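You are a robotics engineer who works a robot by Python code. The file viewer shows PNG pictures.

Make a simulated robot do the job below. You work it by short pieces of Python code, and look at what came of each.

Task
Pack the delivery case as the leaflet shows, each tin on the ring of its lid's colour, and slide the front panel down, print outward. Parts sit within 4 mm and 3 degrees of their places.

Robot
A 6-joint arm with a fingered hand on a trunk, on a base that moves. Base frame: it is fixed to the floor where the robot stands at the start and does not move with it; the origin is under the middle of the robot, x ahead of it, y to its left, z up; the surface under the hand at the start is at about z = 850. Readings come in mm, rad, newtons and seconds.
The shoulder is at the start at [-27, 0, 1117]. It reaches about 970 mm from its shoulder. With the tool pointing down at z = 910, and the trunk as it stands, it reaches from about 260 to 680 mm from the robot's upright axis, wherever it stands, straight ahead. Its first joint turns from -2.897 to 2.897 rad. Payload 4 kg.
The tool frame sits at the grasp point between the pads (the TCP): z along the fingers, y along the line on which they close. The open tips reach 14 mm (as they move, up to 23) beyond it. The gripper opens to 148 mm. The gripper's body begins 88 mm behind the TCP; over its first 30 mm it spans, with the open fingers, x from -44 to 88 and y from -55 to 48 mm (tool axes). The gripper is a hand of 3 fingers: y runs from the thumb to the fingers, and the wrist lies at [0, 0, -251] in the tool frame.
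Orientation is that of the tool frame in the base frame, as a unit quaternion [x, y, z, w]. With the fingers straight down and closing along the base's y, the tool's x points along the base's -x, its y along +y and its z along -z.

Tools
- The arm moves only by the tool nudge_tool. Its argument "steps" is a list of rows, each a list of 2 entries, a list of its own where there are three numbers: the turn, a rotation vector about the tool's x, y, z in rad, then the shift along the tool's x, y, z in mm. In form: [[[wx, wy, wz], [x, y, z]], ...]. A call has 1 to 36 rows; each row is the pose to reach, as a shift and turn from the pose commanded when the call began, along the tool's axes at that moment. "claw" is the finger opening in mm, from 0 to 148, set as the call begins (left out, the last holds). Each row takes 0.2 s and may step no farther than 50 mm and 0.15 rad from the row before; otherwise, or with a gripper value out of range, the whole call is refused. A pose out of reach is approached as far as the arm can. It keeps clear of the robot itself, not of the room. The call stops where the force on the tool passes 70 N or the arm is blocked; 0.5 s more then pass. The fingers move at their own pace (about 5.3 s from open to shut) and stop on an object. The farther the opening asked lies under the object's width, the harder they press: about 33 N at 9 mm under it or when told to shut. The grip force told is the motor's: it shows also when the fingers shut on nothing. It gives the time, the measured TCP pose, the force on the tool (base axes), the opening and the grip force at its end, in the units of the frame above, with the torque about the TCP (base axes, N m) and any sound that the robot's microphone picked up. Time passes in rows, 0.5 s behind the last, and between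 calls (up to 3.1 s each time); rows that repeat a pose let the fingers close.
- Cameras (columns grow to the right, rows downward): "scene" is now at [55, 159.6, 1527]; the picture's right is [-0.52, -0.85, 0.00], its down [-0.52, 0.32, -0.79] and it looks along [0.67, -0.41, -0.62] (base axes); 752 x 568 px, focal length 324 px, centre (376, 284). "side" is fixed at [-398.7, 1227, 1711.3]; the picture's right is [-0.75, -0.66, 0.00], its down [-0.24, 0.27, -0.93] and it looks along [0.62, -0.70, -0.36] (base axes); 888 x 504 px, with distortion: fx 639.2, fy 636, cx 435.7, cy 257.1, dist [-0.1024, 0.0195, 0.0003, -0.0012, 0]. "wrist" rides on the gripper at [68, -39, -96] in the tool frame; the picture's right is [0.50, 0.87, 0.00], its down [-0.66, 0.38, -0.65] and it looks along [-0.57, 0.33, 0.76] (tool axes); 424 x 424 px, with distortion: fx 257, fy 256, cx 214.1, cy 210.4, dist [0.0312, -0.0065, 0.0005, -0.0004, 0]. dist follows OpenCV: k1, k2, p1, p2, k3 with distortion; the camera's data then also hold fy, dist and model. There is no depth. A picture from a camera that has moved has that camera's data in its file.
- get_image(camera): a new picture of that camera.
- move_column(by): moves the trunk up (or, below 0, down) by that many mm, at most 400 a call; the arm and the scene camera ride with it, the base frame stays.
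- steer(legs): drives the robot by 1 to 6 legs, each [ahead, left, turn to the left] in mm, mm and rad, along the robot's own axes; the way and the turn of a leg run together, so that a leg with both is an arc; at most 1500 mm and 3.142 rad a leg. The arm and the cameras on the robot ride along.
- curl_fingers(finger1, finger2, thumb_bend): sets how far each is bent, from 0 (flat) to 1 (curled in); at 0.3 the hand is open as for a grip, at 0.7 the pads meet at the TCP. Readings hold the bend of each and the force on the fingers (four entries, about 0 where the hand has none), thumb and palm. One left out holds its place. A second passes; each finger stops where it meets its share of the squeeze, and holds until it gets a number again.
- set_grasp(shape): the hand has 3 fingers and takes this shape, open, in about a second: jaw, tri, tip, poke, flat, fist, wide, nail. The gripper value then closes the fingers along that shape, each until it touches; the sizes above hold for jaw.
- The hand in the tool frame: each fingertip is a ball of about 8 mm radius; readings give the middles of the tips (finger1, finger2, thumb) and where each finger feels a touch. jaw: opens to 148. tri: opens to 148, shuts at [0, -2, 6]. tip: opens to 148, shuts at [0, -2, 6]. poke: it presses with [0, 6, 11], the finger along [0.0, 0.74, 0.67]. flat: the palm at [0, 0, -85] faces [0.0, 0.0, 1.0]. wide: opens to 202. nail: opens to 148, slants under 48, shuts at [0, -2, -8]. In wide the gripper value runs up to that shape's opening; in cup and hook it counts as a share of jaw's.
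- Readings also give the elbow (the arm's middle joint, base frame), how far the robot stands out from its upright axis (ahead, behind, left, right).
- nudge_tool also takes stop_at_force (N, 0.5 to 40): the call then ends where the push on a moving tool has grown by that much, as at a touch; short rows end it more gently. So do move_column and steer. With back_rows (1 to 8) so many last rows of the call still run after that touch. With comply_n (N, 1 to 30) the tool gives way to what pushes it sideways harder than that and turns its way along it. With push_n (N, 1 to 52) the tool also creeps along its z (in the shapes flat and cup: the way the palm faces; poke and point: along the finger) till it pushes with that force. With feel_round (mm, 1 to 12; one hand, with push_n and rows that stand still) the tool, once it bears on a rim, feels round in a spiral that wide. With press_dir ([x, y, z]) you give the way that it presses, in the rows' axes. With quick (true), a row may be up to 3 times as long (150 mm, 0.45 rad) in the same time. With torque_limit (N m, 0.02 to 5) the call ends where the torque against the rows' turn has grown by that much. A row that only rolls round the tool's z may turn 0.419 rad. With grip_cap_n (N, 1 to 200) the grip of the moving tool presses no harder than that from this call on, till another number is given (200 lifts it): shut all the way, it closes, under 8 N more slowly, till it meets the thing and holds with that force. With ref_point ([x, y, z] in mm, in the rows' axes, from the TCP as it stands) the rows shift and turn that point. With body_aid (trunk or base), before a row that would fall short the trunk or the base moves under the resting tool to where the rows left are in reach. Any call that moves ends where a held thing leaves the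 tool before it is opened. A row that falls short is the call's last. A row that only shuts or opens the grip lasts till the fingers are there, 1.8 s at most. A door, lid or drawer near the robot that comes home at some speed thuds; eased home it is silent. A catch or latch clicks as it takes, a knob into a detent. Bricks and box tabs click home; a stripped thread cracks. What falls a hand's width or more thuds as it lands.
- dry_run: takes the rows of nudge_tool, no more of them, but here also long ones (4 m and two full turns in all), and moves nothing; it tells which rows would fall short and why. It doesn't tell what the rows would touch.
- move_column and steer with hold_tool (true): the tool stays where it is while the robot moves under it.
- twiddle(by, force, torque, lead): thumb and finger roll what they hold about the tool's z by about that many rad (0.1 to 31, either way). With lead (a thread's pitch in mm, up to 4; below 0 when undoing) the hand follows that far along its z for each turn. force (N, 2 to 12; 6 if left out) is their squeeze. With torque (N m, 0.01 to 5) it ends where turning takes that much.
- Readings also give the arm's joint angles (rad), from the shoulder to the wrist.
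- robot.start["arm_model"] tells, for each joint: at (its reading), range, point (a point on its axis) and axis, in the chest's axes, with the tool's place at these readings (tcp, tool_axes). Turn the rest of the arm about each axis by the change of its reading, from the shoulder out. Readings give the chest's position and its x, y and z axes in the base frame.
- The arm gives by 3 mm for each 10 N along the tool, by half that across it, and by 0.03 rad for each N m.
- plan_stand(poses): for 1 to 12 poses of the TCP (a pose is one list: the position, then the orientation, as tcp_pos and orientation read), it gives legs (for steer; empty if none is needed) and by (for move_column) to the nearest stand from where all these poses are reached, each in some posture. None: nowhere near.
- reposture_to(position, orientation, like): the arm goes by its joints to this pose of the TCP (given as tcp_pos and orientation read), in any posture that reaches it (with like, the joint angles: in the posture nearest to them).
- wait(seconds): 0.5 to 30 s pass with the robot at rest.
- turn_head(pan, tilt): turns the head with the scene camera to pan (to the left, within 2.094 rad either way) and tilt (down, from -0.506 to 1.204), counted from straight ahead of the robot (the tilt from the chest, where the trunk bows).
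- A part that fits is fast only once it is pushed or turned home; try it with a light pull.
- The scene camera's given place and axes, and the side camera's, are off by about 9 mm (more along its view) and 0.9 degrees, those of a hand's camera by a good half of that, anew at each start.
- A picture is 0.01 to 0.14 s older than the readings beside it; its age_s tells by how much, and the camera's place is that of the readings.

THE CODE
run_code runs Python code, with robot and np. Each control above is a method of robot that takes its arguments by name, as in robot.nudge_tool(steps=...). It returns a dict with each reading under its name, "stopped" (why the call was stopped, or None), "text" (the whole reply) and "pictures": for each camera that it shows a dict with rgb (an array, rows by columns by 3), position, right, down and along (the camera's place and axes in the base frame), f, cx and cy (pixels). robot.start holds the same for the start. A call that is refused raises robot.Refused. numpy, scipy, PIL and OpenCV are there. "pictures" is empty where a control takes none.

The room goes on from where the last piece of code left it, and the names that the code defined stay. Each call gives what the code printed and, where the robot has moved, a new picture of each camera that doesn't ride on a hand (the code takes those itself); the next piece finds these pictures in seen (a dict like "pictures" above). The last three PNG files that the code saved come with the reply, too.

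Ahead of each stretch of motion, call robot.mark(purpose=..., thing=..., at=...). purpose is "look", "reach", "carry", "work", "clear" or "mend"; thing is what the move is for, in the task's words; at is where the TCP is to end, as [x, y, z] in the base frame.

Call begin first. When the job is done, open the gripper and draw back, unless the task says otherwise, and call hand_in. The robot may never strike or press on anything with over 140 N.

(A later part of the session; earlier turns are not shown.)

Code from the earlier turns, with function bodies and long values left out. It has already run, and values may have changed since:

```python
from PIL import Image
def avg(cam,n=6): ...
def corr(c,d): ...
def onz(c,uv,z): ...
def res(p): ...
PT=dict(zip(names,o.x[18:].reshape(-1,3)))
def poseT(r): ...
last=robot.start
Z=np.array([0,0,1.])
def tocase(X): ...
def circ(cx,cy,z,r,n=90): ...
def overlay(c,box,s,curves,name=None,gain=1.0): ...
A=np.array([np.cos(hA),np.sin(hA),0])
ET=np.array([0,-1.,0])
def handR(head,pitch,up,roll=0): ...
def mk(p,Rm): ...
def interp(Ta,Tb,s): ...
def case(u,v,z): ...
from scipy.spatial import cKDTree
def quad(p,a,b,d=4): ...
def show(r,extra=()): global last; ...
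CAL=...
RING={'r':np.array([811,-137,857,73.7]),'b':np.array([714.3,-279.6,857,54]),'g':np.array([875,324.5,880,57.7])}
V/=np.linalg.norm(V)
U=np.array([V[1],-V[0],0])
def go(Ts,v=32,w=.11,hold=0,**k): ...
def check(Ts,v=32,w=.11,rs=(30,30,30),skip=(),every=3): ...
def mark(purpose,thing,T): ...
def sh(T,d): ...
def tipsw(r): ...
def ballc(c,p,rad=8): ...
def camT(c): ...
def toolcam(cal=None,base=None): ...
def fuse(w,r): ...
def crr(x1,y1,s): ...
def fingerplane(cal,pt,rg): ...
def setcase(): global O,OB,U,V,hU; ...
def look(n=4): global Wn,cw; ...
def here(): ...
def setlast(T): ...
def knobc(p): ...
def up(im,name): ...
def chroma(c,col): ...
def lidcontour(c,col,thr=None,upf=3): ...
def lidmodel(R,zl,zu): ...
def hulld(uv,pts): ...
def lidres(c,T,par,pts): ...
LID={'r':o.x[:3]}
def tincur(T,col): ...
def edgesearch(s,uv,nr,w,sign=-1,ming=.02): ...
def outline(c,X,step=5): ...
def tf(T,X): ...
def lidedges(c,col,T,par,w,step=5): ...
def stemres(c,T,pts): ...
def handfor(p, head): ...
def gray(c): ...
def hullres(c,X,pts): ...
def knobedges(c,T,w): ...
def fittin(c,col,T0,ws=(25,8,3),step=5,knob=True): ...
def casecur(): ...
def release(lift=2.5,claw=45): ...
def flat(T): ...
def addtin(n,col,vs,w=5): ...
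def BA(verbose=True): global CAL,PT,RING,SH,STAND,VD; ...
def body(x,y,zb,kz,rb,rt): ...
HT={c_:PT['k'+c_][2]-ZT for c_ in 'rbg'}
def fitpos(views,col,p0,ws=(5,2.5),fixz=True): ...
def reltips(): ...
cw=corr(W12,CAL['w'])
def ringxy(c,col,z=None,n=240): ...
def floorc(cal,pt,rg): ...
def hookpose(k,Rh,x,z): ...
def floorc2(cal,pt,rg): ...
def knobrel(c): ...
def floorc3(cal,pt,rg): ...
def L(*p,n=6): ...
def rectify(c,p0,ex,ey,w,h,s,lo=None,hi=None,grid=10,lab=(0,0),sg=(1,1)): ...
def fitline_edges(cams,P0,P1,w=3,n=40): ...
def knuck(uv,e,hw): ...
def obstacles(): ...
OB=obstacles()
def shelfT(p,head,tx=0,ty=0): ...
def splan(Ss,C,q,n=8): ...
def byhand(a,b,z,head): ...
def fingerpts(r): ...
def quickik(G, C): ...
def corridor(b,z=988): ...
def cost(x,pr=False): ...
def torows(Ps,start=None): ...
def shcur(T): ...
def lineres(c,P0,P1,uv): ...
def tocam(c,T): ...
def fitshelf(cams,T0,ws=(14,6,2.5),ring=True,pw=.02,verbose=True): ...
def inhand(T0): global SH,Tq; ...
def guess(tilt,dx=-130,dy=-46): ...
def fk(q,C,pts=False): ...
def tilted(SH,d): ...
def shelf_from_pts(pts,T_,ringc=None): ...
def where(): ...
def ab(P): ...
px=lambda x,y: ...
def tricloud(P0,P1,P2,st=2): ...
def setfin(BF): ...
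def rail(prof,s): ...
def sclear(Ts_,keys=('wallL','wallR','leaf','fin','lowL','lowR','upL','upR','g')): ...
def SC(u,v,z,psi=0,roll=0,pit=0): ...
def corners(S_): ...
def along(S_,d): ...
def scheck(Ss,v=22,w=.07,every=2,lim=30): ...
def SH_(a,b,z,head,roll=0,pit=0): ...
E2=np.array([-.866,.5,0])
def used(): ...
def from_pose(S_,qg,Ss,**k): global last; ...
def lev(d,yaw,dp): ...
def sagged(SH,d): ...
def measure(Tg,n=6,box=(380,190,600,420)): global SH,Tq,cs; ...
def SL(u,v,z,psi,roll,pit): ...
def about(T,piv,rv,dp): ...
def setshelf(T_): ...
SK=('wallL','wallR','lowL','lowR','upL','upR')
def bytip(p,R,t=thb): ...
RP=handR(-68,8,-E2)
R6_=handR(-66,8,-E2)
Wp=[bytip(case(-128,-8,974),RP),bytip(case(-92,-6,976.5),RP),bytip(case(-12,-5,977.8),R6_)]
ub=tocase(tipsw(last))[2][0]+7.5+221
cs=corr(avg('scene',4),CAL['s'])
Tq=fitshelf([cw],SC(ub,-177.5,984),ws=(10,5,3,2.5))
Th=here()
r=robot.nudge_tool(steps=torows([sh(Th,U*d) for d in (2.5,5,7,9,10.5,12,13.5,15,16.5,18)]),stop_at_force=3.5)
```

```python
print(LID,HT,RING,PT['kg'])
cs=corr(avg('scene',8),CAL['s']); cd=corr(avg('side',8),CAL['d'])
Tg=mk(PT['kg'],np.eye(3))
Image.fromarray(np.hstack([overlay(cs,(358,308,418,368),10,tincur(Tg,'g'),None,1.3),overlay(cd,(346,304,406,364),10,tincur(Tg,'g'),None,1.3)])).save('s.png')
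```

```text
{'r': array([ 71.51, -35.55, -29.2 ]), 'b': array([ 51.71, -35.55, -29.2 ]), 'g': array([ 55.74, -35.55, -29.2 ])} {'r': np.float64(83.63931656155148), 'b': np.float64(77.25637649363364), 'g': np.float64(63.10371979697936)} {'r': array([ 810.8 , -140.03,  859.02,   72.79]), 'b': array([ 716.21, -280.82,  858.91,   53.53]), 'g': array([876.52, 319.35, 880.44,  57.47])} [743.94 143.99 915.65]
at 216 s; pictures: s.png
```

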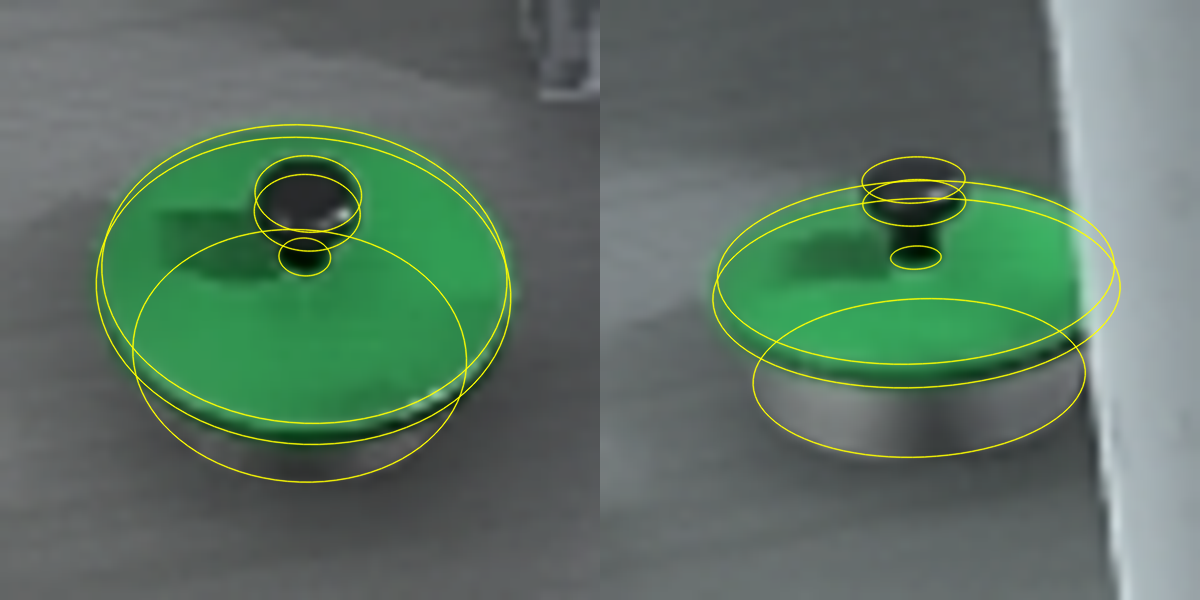

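```python
Tsh=SC(228.5,-177.5,984);setshelf(Tsh);RING['g']=np.r_[Tsh[:3,3]+[0,0,.4],57.47]
OB['slat']=cKDTree(np.vstack([quad(onz(cs,np.array(a_),877).ravel(),onz(cs,np.array(b_),877).ravel()-onz(cs,np.array(a_),877).ravel(),A*14,3) for a_,b_ in(((275,375),(350,360)),((272,318),(336,308)))]))
print(ab(onz(cs,np.array([[275,375],[350,360],[272,318],[336,308]]),877)))
OB['g']=cKDTree(np.vstack([circ(*PT['kg'][:2],z_,r_) for z_,r_ in [(853,45.7),(860,48),(867,50),(874,52),(880,55.7),(886,55),(888,40),(890,25),(890,6),(900,6),(906,14),(915,14),(915.7,7)]]))
RG=handR(-44,3,ET)
print(ET,RG@ET)
def gpose(back,z,R=RG): return mk(np.r_[PT['kg'][:2]-R[:2,2]*(7+back),z],R)
Th=here()
G1=mk(Th[:3,3]-U*60+V*25+Z*10,handR(-65,8,-E2,8));G2=mk(case(-185,170,975),handR(-55,7,-E2,40));G3=gpose(72,918)
check([G1,G2,G3,gpose(25,903.5),gpose(0,902)],v=26,w=.09,rs=(76,76,76),skip=SK,every=2)
```

```text
[[549.01 736.82 877.  ]
 [558.45 555.2  877.  ]
 [750.99 751.62 877.  ]
 [758.54 567.8  877.  ]]
[ 0. -1.  0.] [ 0.04 -0.04  1.  ]
1 [  37.   46.  108. -154.   63.  -63.] err 0.0 min5 62 step 1  {'shelf': 5, 'tab': 23}
2 [  36.   43.  117. -155.   68.  -55.] err 0.0 min5 65 step 5  {'shelf': 20, 'tab': 27}
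3 [  34.   40.  125. -154.   73.  -47.] err 0.0 min5 71 step 4  {'shelf': 58, 'tab': 33}
4 [  28.   39.  132. -151.   78.  -38.] err 0.0 min5 76 step 4  {'tab': 37}
5 [  22.   37.  137. -146.   82.  -29.] err 0.0 min5 80 step 5  {'tab': 42}
6 [  15.   37.  140. -143.   85.  -19.] err 0.0 min5 84 step 5  {'g': 45, 'tab': 48}
7 [   9.   39.  139. -143.   88.   -9.] err 0.0 min5 86 step 5  {'g': 23, 'tab': 52}
8 [   3.   45.  135. -141.   92.    1.] err 0.0 min5 90 step 5  {'g': 15, 'slat': 51, 'tab': 37}
9 [   0.   51.  131. -141.   94.    6.] err 0.0 min5 93 step 3  {'g': 24, 'slat': 14, 'tab': 18}
10 [   5.   53.  124. -145.   90.    3.] err 0.0 min5 90 step 4  {'g': 12, 'slat': 18, 'tab': 3}
11 [   7.   54.  120. -147.   88.    1.] err 0.0 min5 88 step 2  {'g': 7, 'slat': 28, 'tab': 1}
21 every row is in reach
fingertips at the last pose, as now bent (base frame): [[719.0, 120.0, 880.0], [767.0, 168.0, 880.0], [745.0, 142.0, 939.0]]
at 216 s; pictures: scene, side
```

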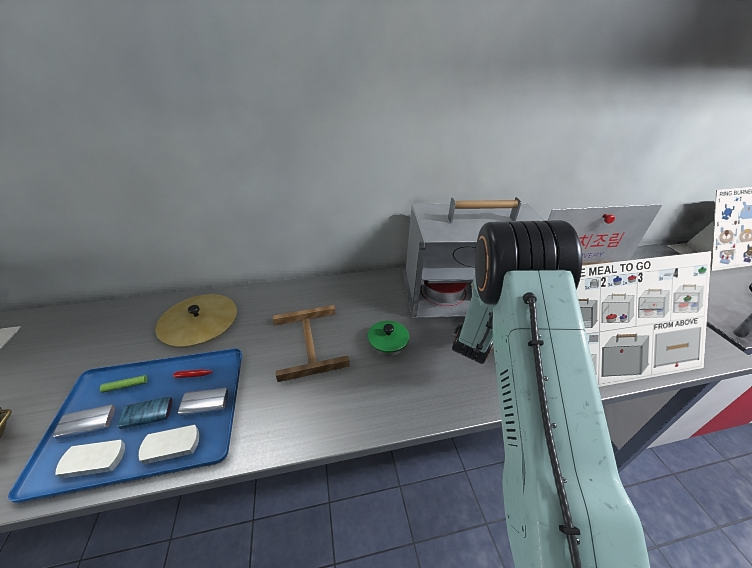

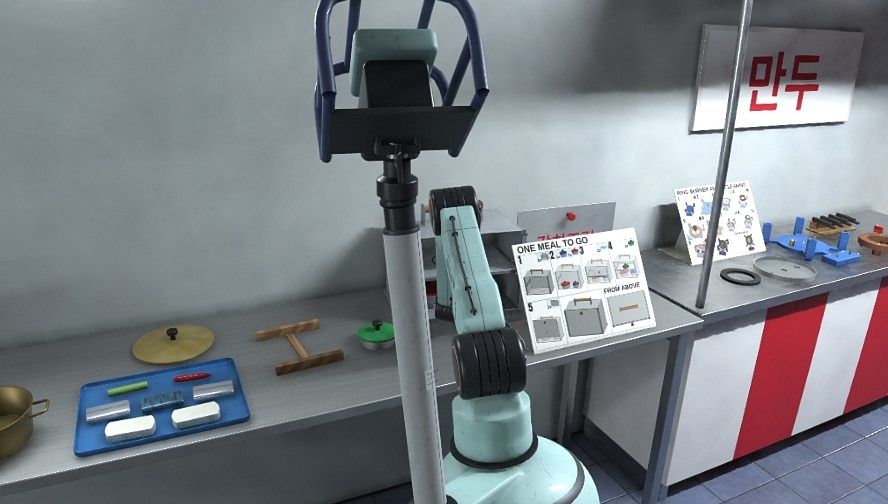

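```python
G1=mk(Th[:3,3]-U*32+V*8+Z*3,Th[:3,:3])
mark('clear','shelf',G1)
r=robot.nudge_tool(steps=torows([interp(Th,G1,s) for s in (.25,.65,1)])); show(r); setlast(G1)
G3=gpose(66,916)
mark('reach','green tin',gpose(0,900))
r=go([mk(Th[:3,3]-U*85+V*60+Z*14,handR(-63,8,-E2,15)),G2,G3],v=26,w=.09,claw=134)
look(); setlast(here())
Tt_=fittin(cw,'g',Tg); print(Tt_[:3,3]-PT['kg']); pg=fitpos([cw],'g',PT['kg'])
overlay(cw,(0,0,424,424),2.4,tincur(mk(pg,np.eye(3)),'g'),'w.png',1.2);
```

```text
stopped None; t 217.1; tcp_pos [616.8, -128.5, 961.5]; wrist_force [0.4, -0.6, 0.3]; wrist_torque [-0.02, -0.02, 0.02]; finger_gap 62.0; finger_force 0.1; bend [0.53, 0.53, 0.53]; finger forces [0.1, 0.0, 0.0, 0.0, 0.0, 0.0]; fingertips [[33.8, 20.5, 5.8], [-34.2, 19.8, 6.6], [-0.3, -38.3, 6.5]]; q [  37.   45.  113. -153.   65.  -63.]
  > joints allow a turn about the tool's z of: [4.014, -1.92]
stopped None; t 221.0; tcp_pos [692.3, 194.9, 914.8]; wrist_force [0.2, 0.2, -0.1]; wrist_torque [0.01, 0.01, 0.03]; finger_gap 133.5; finger_force 0.1; bend [0.34, 0.34, 0.34]; finger forces [0.0, 0.0, 0.0, 0.0, 0.1, 0.0]; fingertips [[65.0, 38.5, 5.6], [-64.5, 37.0, 6.5], [-0.5, -75.5, 6.3]]; q [   1.   51.  129. -141.   94.    5.]
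  > joints allow a turn about the tool's z of: [2.793, -2.967]
rows 17 err mm [ 0.8   0.27 -1.2 ] deg [ 0.09  0.18 -0.2 ]
fit [-0.56  0.17 -0.43  0.15  0.1 ] 79 20 21 0.1 tilt deg [ 0.1  -0.15]
[-0.56  0.17 -0.43]
[743.4  144.15 915.22] [130] 0.18331124211421385
at 221 s; pictures: scene, side, w.png
```

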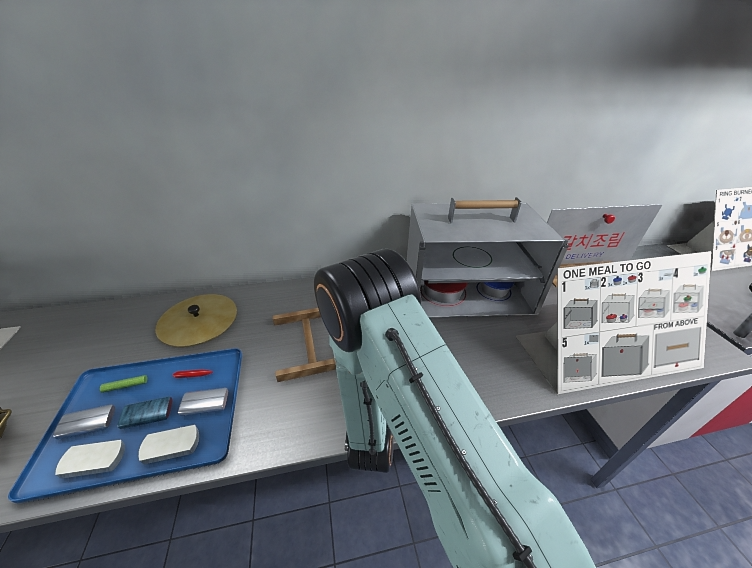

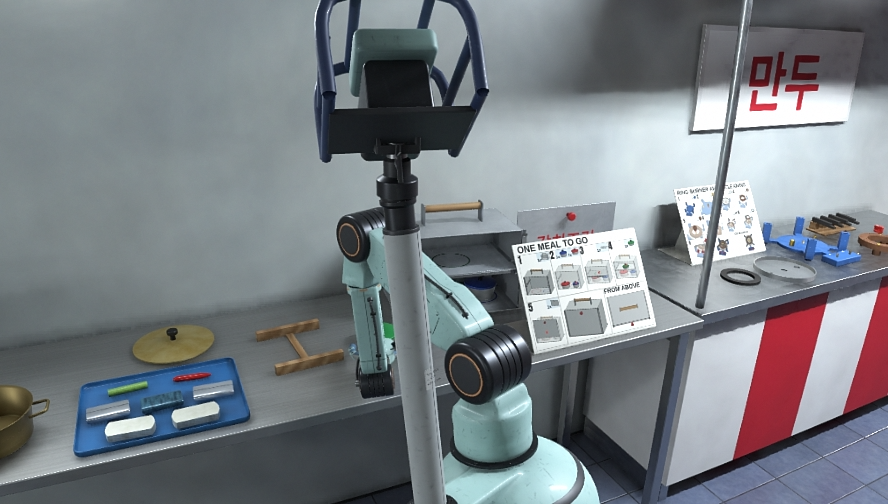

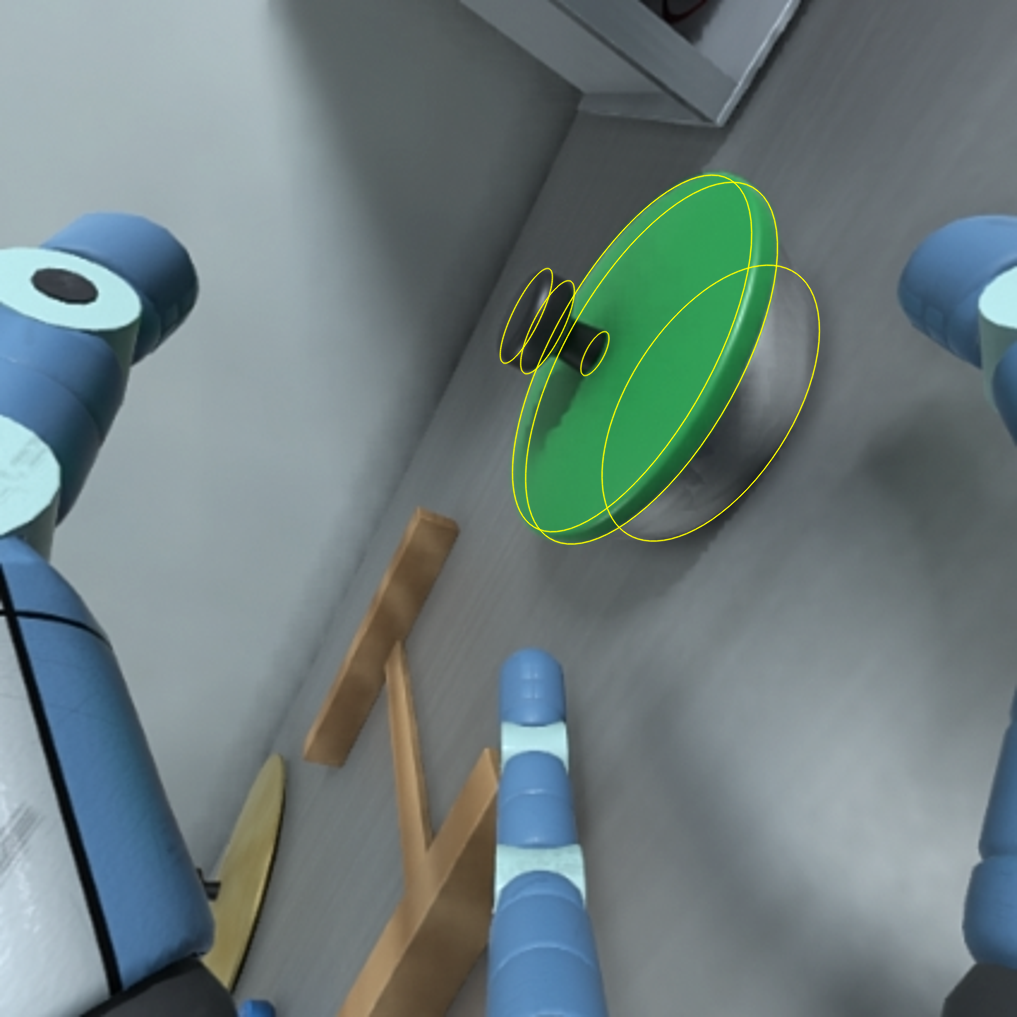

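```python
PT['kg']=(PT['kg']+pg)/2
r=go([gpose(28,905),gpose(0,902.5)],v=13,w=.05)
look(); setlast(here())
pg=fitpos([cw],'g',PT['kg']); print(tf(np.linalg.inv(here()),pg[None]), tipsw(last))
overlay(cw,(0,0,424,424),2.4,tincur(mk(pg,np.eye(3)),'g'),'w.png',1.2);
```

```text
stopped None; t 222.8; tcp_pos [739.2, 146.5, 903.0]; wrist_force [-0.5, -0.2, 0.1]; wrist_torque [0.01, -0.01, 0.04]; finger_gap 133.5; finger_force 0.1; bend [0.34, 0.34, 0.34]; finger forces [0.0, 0.0, 0.1, 0.0, 0.0, 0.1]; fingertips [[65.0, 38.5, 5.6], [-64.5, 37.0, 6.5], [-0.5, -75.5, 6.3]]; q [   7.   54.  119. -148.   88.    1.]
  > joints allow a turn about the tool's z of: [2.967, -2.967]
rows 8 err mm [ 0.56 -2.43  0.5 ] deg [-0.39 -0.13  0.21]
[743.65 143.22 915.27] [176] 0.16677304774418644
[[ -0.73 -12.46   5.17]] [[696.62  97.05 864.52]
 [787.08 189.73 865.62]
 [746.49 140.41 978.19]]
at 223 s; pictures: scene, side, w.png
```

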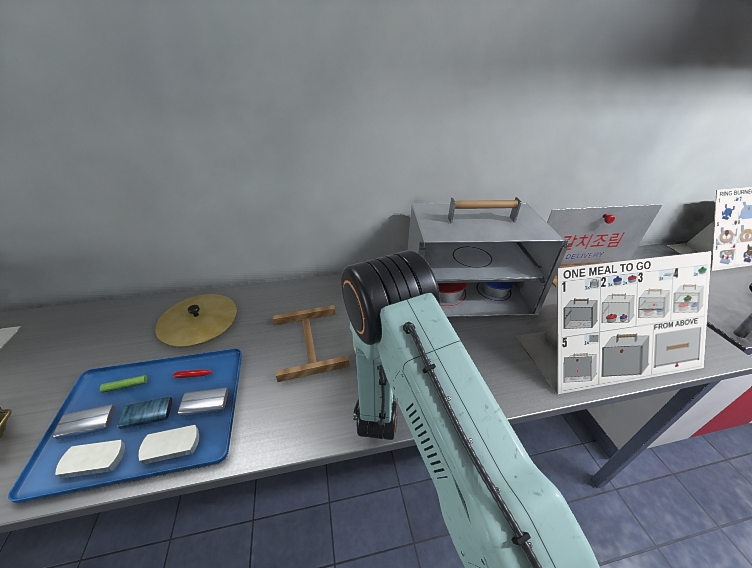

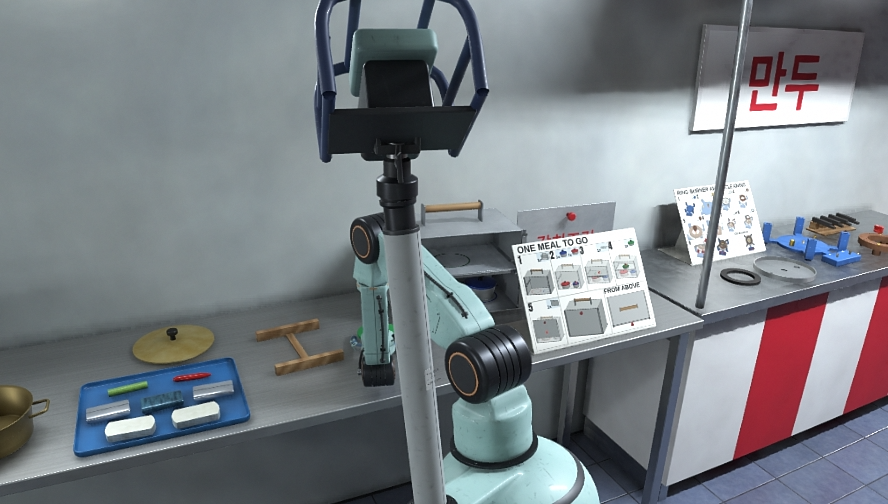

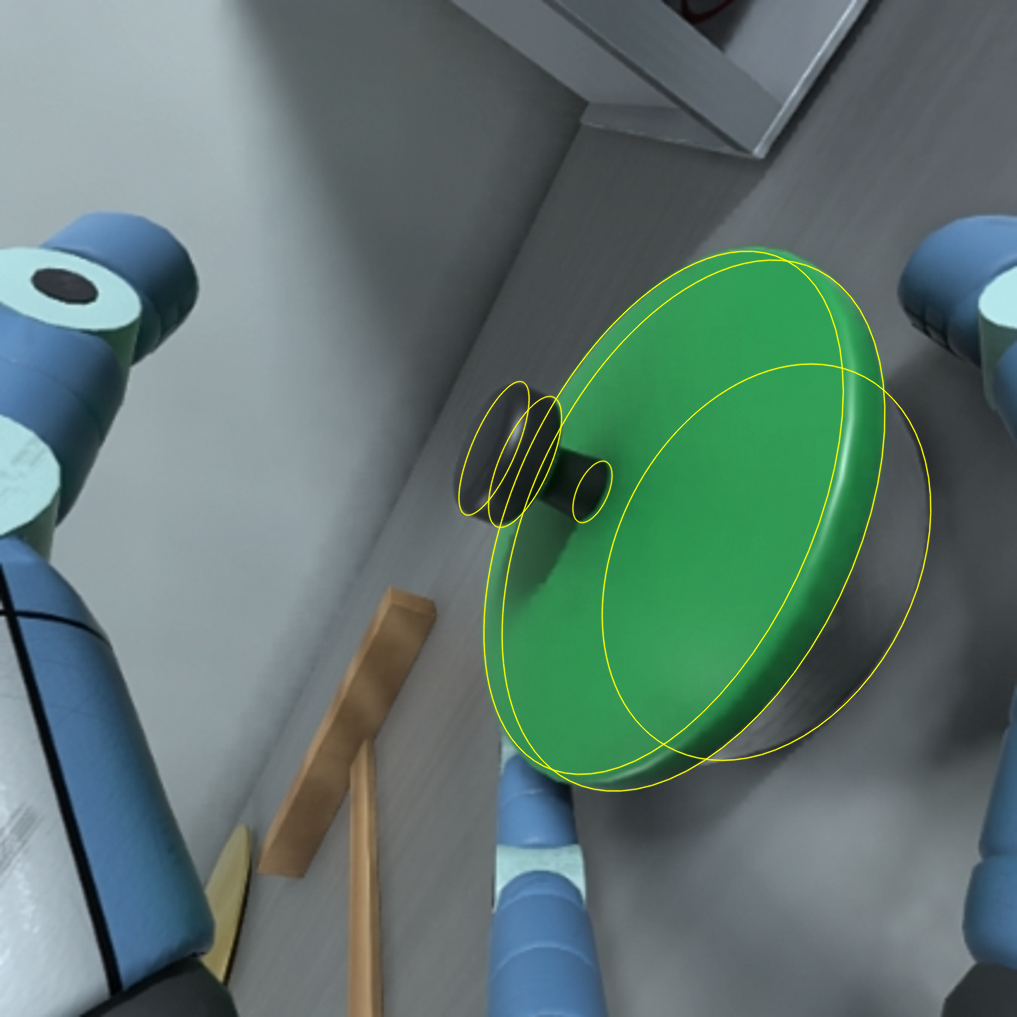

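```python
import inspect
look(4)
Image.fromarray(np.clip(cw['rgb'],0,255).astype(np.uint8)).resize((848,848),Image.BICUBIC).save('w.png')
S1=avg('scene',4);cs=corr(S1,CAL['s']);D1=avg('side',4);cd=corr(D1,CAL['d'])
Image.fromarray(np.clip(cs['rgb'],0,255).astype(np.uint8)).resize((1504,1136),Image.BICUBIC).save('s.png')
Image.fromarray(np.clip(cd['rgb'],0,255).astype(np.uint8)).resize((1776,1008),Image.BICUBIC).save('d.png')
print(here().round(2), poseT(last).round(2))
print(RING, LID, HT, PT['kg'])
print(OB.keys(), SK)
```

```text
[[ -0.69  -0.03   0.72 738.87]
 [ -0.72   0.03  -0.69 146.71]
 [  0.    -1.    -0.05 903.09]
 [  0.     0.     0.     1.  ]] [[ -0.69  -0.03   0.72 738.98]
 [ -0.72   0.03  -0.69 146.64]
 [  0.    -1.    -0.05 903.06]
 [  0.     0.     0.     1.  ]]
{'r': array([ 810.8 , -140.03,  859.02,   72.79]), 'b': array([ 716.21, -280.82,  858.91,   53.53]), 'g': array([ 776.39, -206.47,  984.4 ,   57.47])} {'r': array([ 71.51, -35.55, -29.2 ]), 'b': array([ 51.71, -35.55, -29.2 ]), 'g': array([ 55.74, -35.55, -29.2 ])} {'r': np.float64(83.63931656155148), 'b': np.float64(77.25637649363364), 'g': np.float64(63.10371979697936)} [743.67 144.07 915.44]
dict_keys(['case', 'leaf', 'r', 'b', 'g', 'slat', 'fin', 'lowL', 'upL', 'wallL', 'lowR', 'upR', 'wallR', 'shelf']) ('wallL', 'wallR', 'lowL', 'lowR', 'upL', 'upR')
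at 223 s; pictures: w.png, s.png, d.png
```

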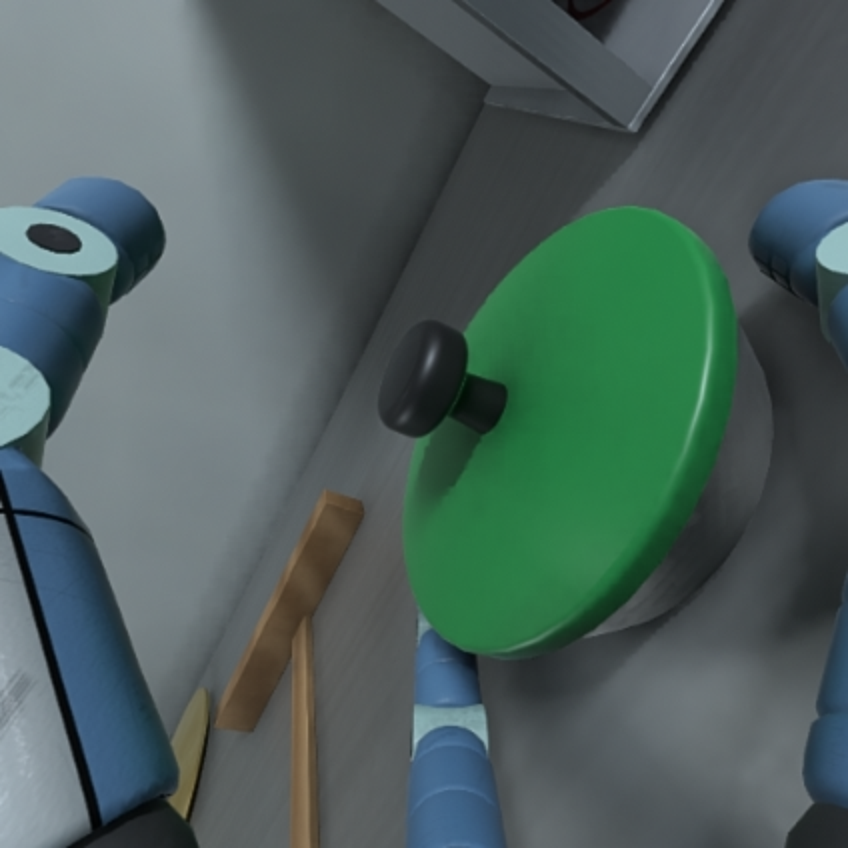

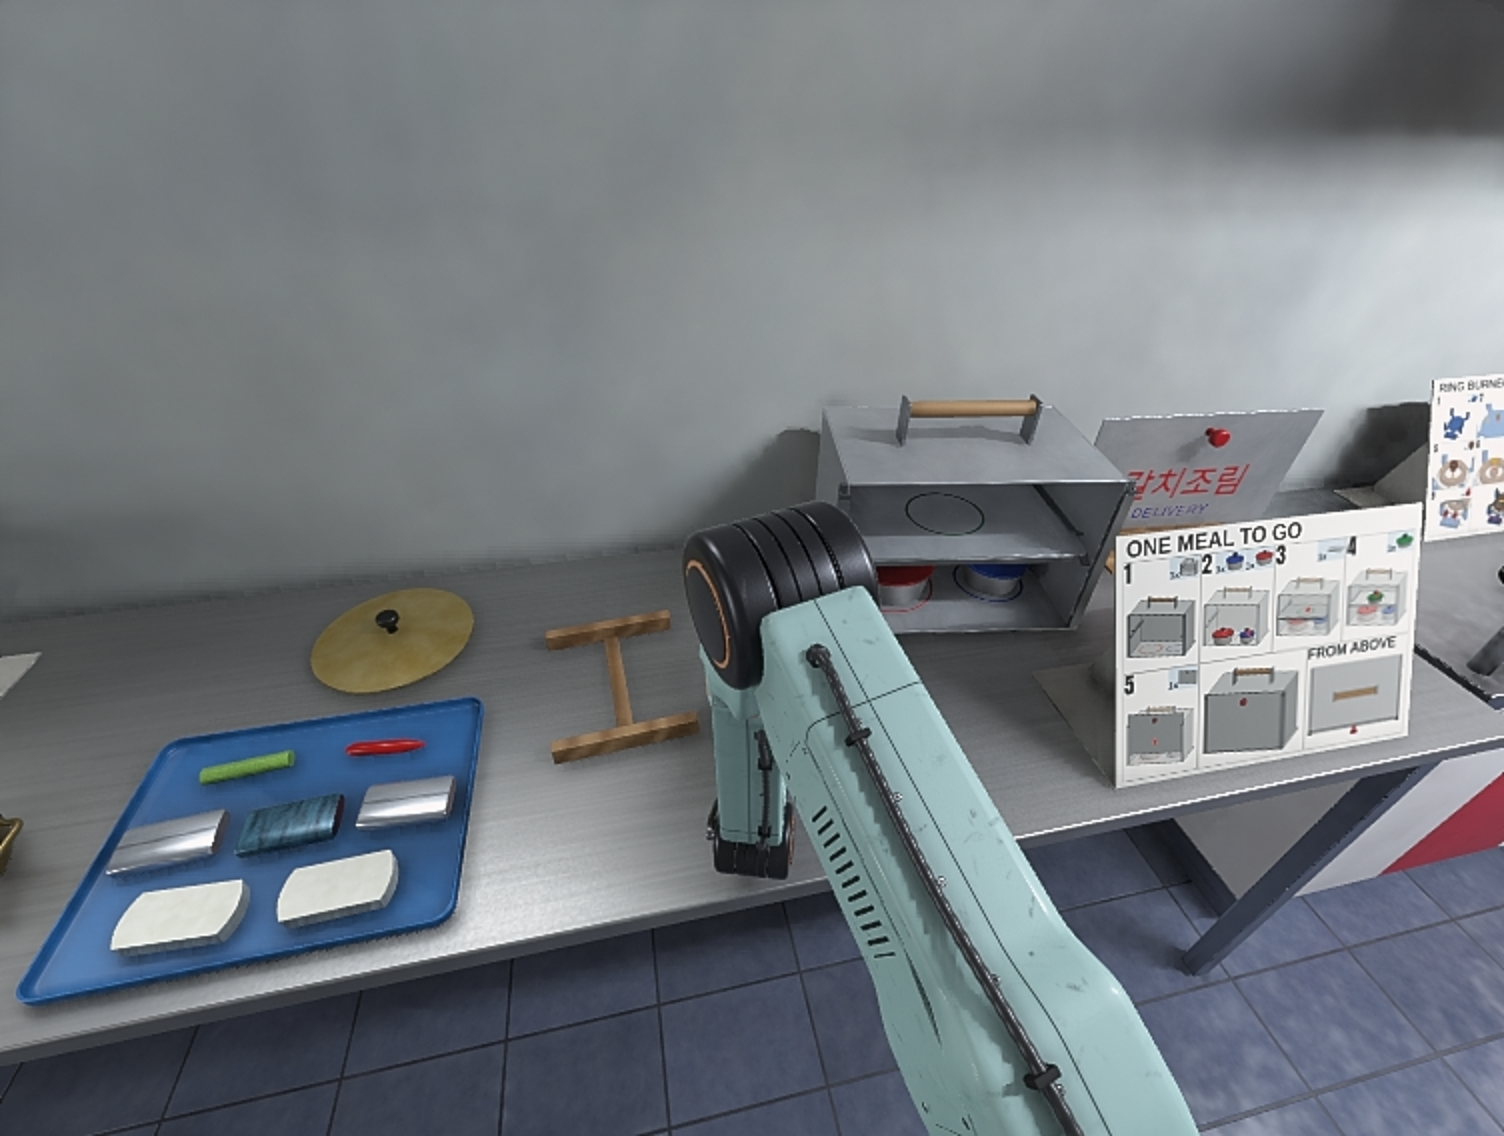

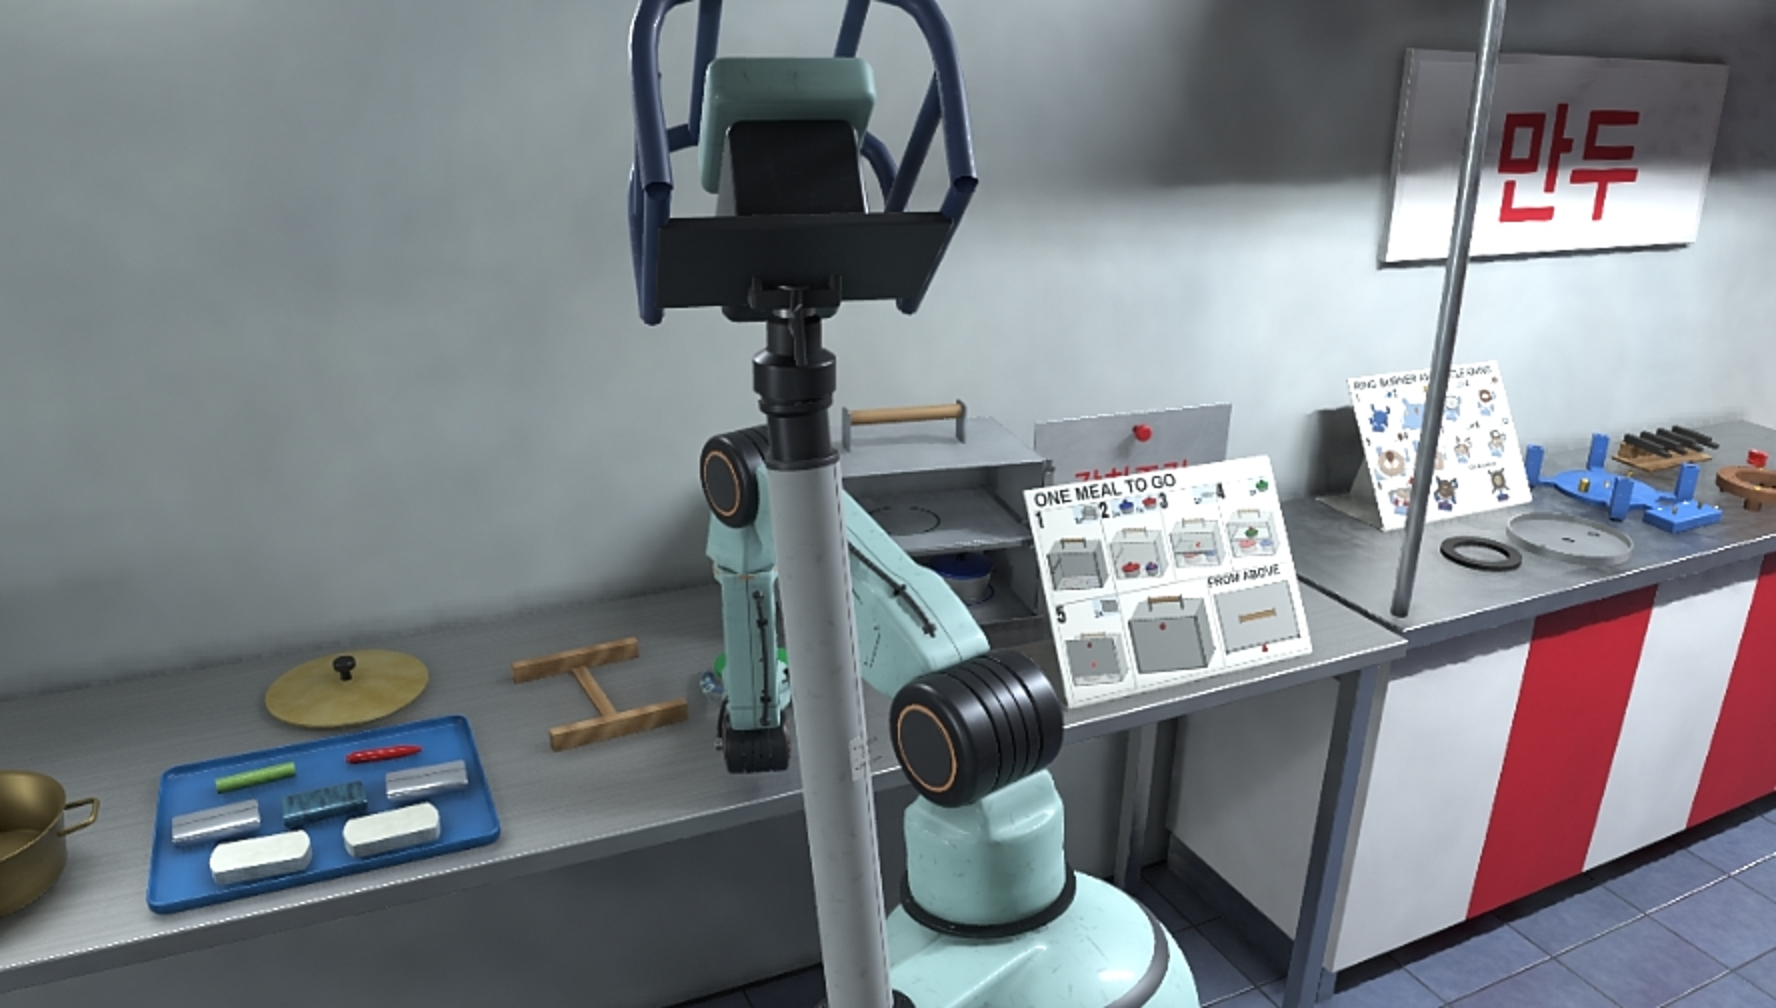

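```python
setlast(here())
Tg=mk(np.r_[here()[:2,3],900.3],RG)
mark('reach','green tin',Tg)
r=go([Tg],hold=14,claw=0,grip_cap_n=14)
look(4)
Tk=fittin(cw,'g',mk(PT['kg'],np.eye(3)))
overlay(cw,(0,0,424,424),2,tincur(Tk,'g')+[p for p in tipsw(last)],'w.png')
print(np.linalg.inv(here())@Tk, tipsw(last))
```

```text
stopped None; t 225.9; tcp_pos [740.7, 147.3, 900.4]; wrist_force [0.1, 0.1, -2.2]; wrist_torque [0.01, -0.01, 0.03]; finger_gap 102.5; finger_force 14.3; bend [0.42, 0.42, 0.44]; finger forces [10.7, 10.7, 0.0, 0.0, 0.0, 0.0]; fingertips [[55.0, 23.8, 5.9], [-54.4, 25.1, 6.3], [0.3, -49.4, 8.6]]; q [   7.   54.  119. -148.   87.    2.]
  > mean force: [0.11, 0.08, -1.46]
  > touch: [[49.5, 22.6, 7.2], [-49.6, 23.4, 5.9], -]
  > joints allow a turn about the tool's z of: [2.967, -2.967]
rows 15 err mm [1.83 0.59 0.1 ] deg [ 0.3  -0.09  0.12]
fit [-0.88  0.68  8.4  -2.22 -2.07] 109 30 28 0.15 tilt deg [-2.07  2.22]
[[ -0.69  -0.72  -0.01  -0.18]
 [ -0.07   0.08  -0.99 -23.81]
 [  0.72  -0.69  -0.11   2.58]
 [  0.     0.     0.     1.  ]] [[705.97 104.56 876.04]
 [782.03 183.2  875.26]
 [748.47 139.09 949.25]]
at 226 s; pictures: scene, side, w.png
```

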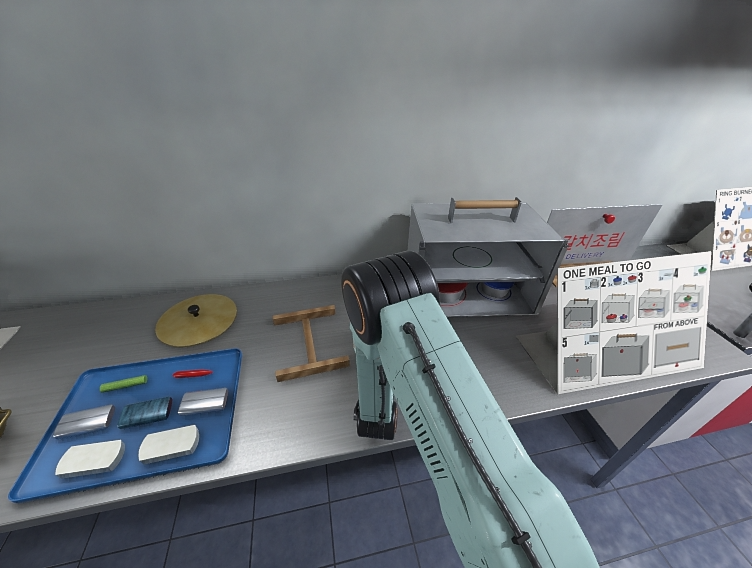

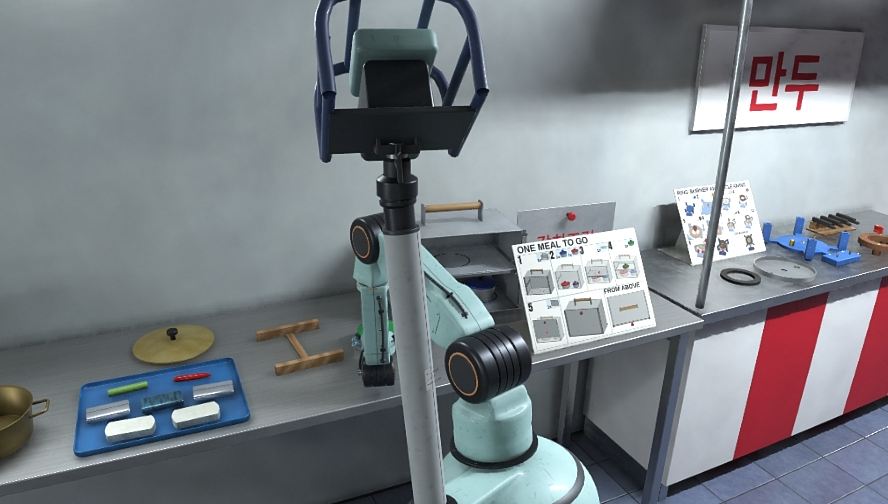

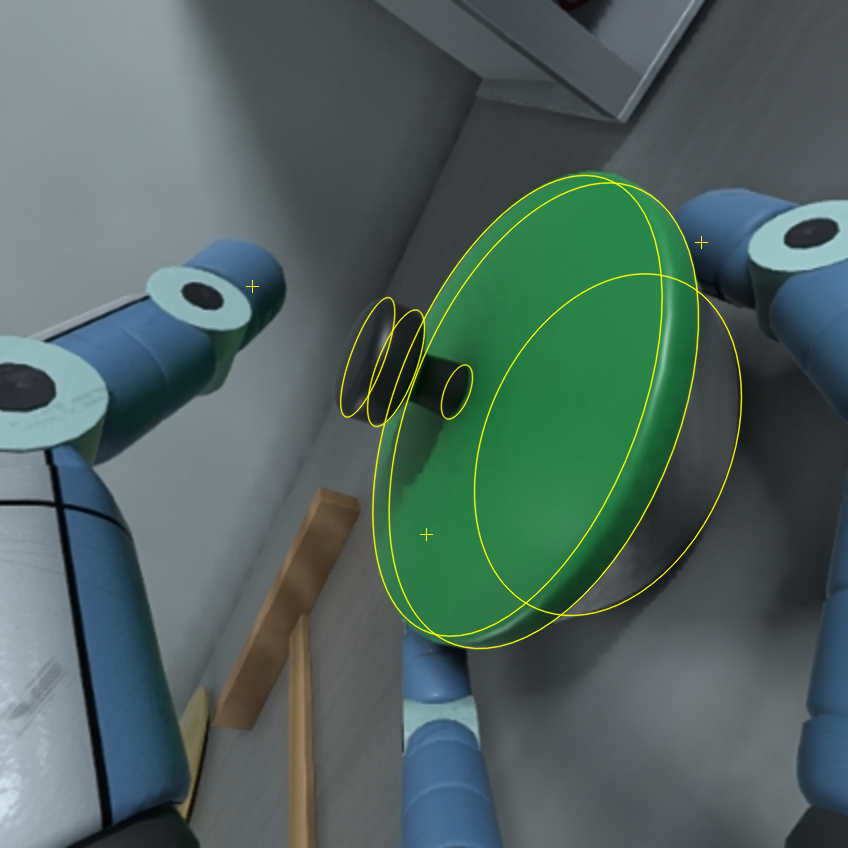

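```python
r=robot.get_image(camera='wrist');print(r['text'])
look(4)
Tk=fittin(cw,'g',Tk)
overlay(cw,(0,0,424,424),2,tincur(Tk,'g')+[p for p in tipsw(last)],'w.png')
print(np.linalg.inv(here())@Tk, tipsw(last))
Image.fromarray(np.clip(cw['rgb']*1.4,0,255).astype(np.uint8)).resize((1272,1272),Image.BICUBIC).save('w2.png')
```

```text
taken
fit [-0.02  0.01 -0.03  0.    0.03] 108 29 28 0.14 tilt deg [-2.04  2.22]
[[ -0.69  -0.72  -0.01  -0.17]
 [ -0.07   0.08  -0.99 -23.83]
 [  0.72  -0.69  -0.11   2.56]
 [  0.     0.     0.     1.  ]] [[705.97 104.56 876.04]
 [782.03 183.2  875.26]
 [748.47 139.09 949.25]]
at 229 s; pictures: w.png, w2.png
```

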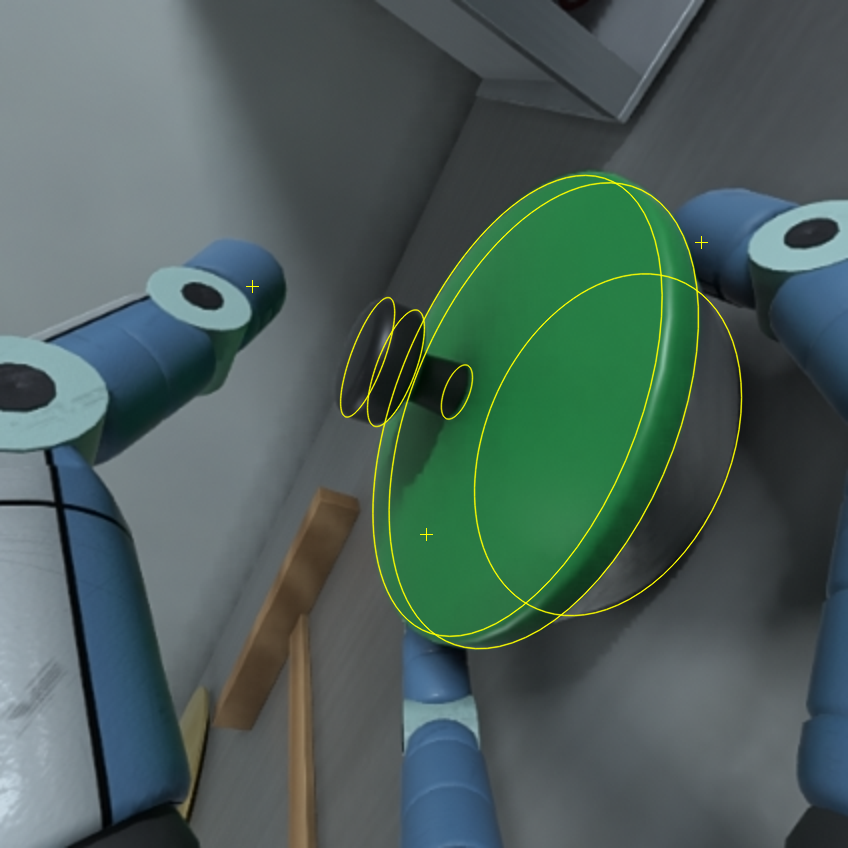

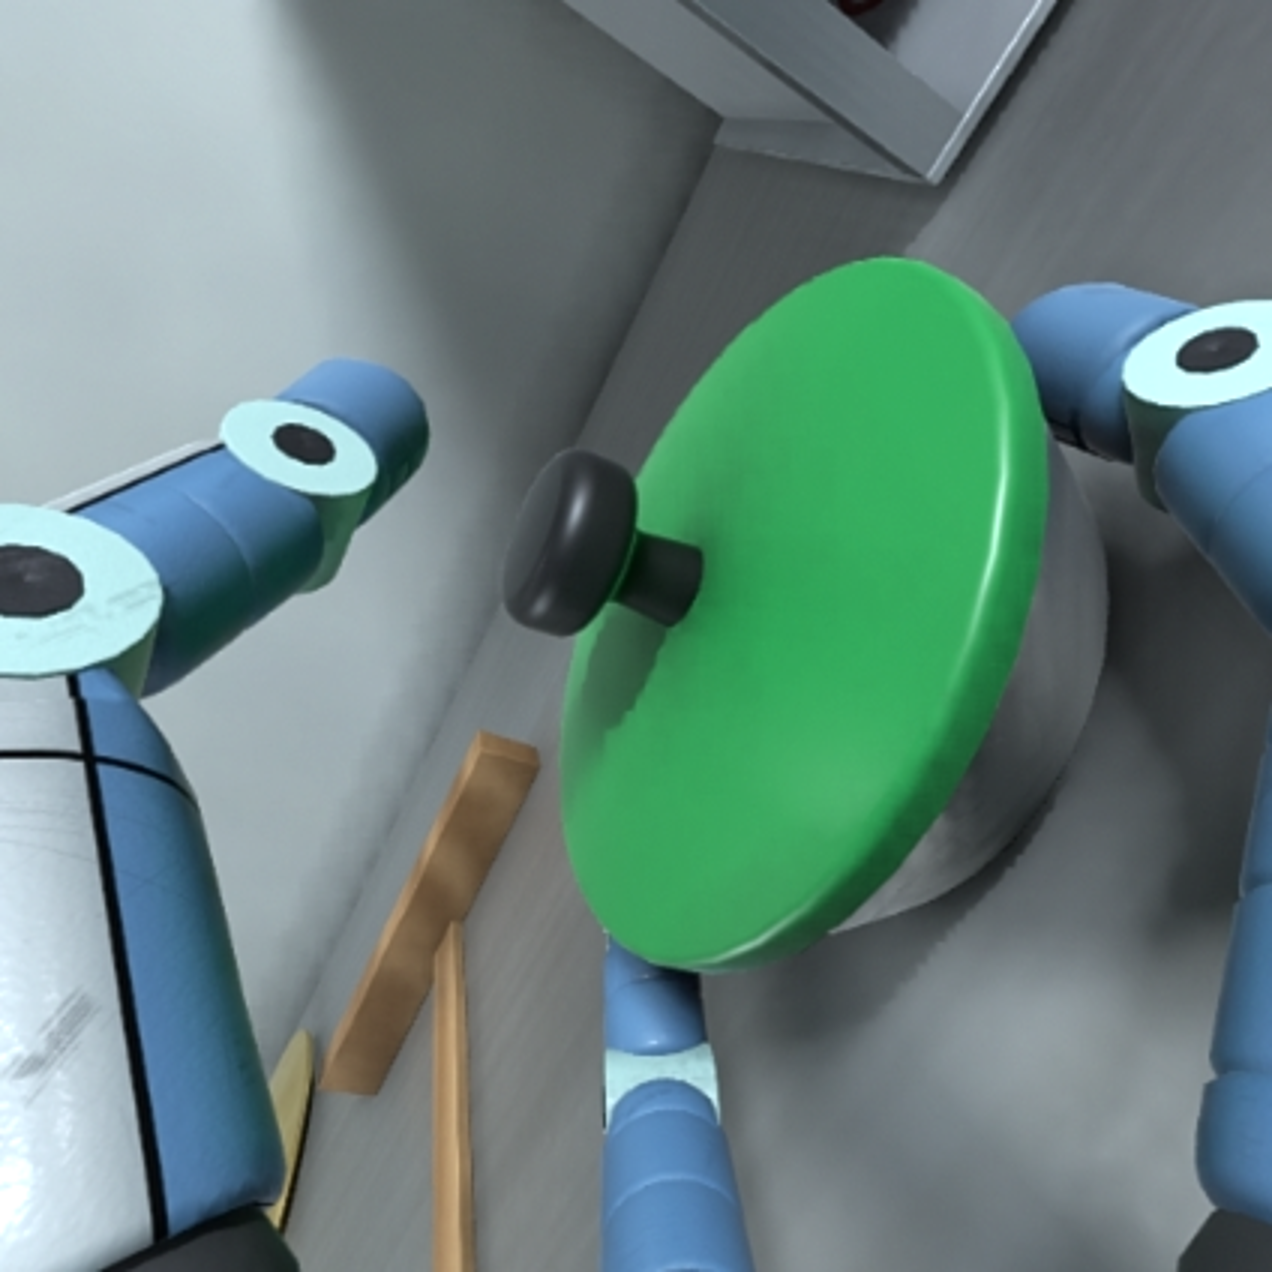

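```python
r=robot.curl_fingers(thumb_bend=0.62);show(r)
look(4)
Tk=fittin(cw,'g',sh(Tk,[0,0,-4]))
overlay(cw,(0,0,424,424),2,tincur(Tk,'g')+[p for p in tipsw(last)],'w.png')
print(np.linalg.inv(here())@Tk, tipsw(last),Tk[:3,3])
```

```text
stopped None; t 232.1; tcp_pos [740.7, 147.3, 900.3]; wrist_force [0.3, 0.4, -0.5]; wrist_torque [0.01, 0.0, -0.02]; finger_gap 63.1; finger_force 11.5; bend [0.41, 0.41, 0.61]; finger forces [9.0, 9.0, 0.0, 0.0, 5.5, 0.0]; fingertips [[54.0, 26.8, 6.3], [-55.2, 27.7, 6.9], [0.1, -28.4, 7.5]]; q [   7.   54.  119. -148.   87.    2.]
  > mean force: [-0.16, -0.15, -0.16]
  > touch: [[50.2, 24.7, 6.6], [-49.8, 25.6, 5.5], [-0.6, -21.6, 7.2]]
fit [ 0.47 -0.48  0.85  1.2   0.6 ] 109 31 28 0.13 tilt deg [-1.44  1.03]
[[ -0.69  -0.72  -0.    -0.14]
 [ -0.06   0.06  -1.   -20.77]
 [  0.72  -0.69  -0.09   3.4 ]
 [  0.     0.     0.     1.  ]] [[706.84 105.13 872.93]
 [782.93 183.46 872.53]
 [747.06 140.86 928.25]] [743.24 144.29 920.65]
at 232 s; pictures: scene, side, w.png
```

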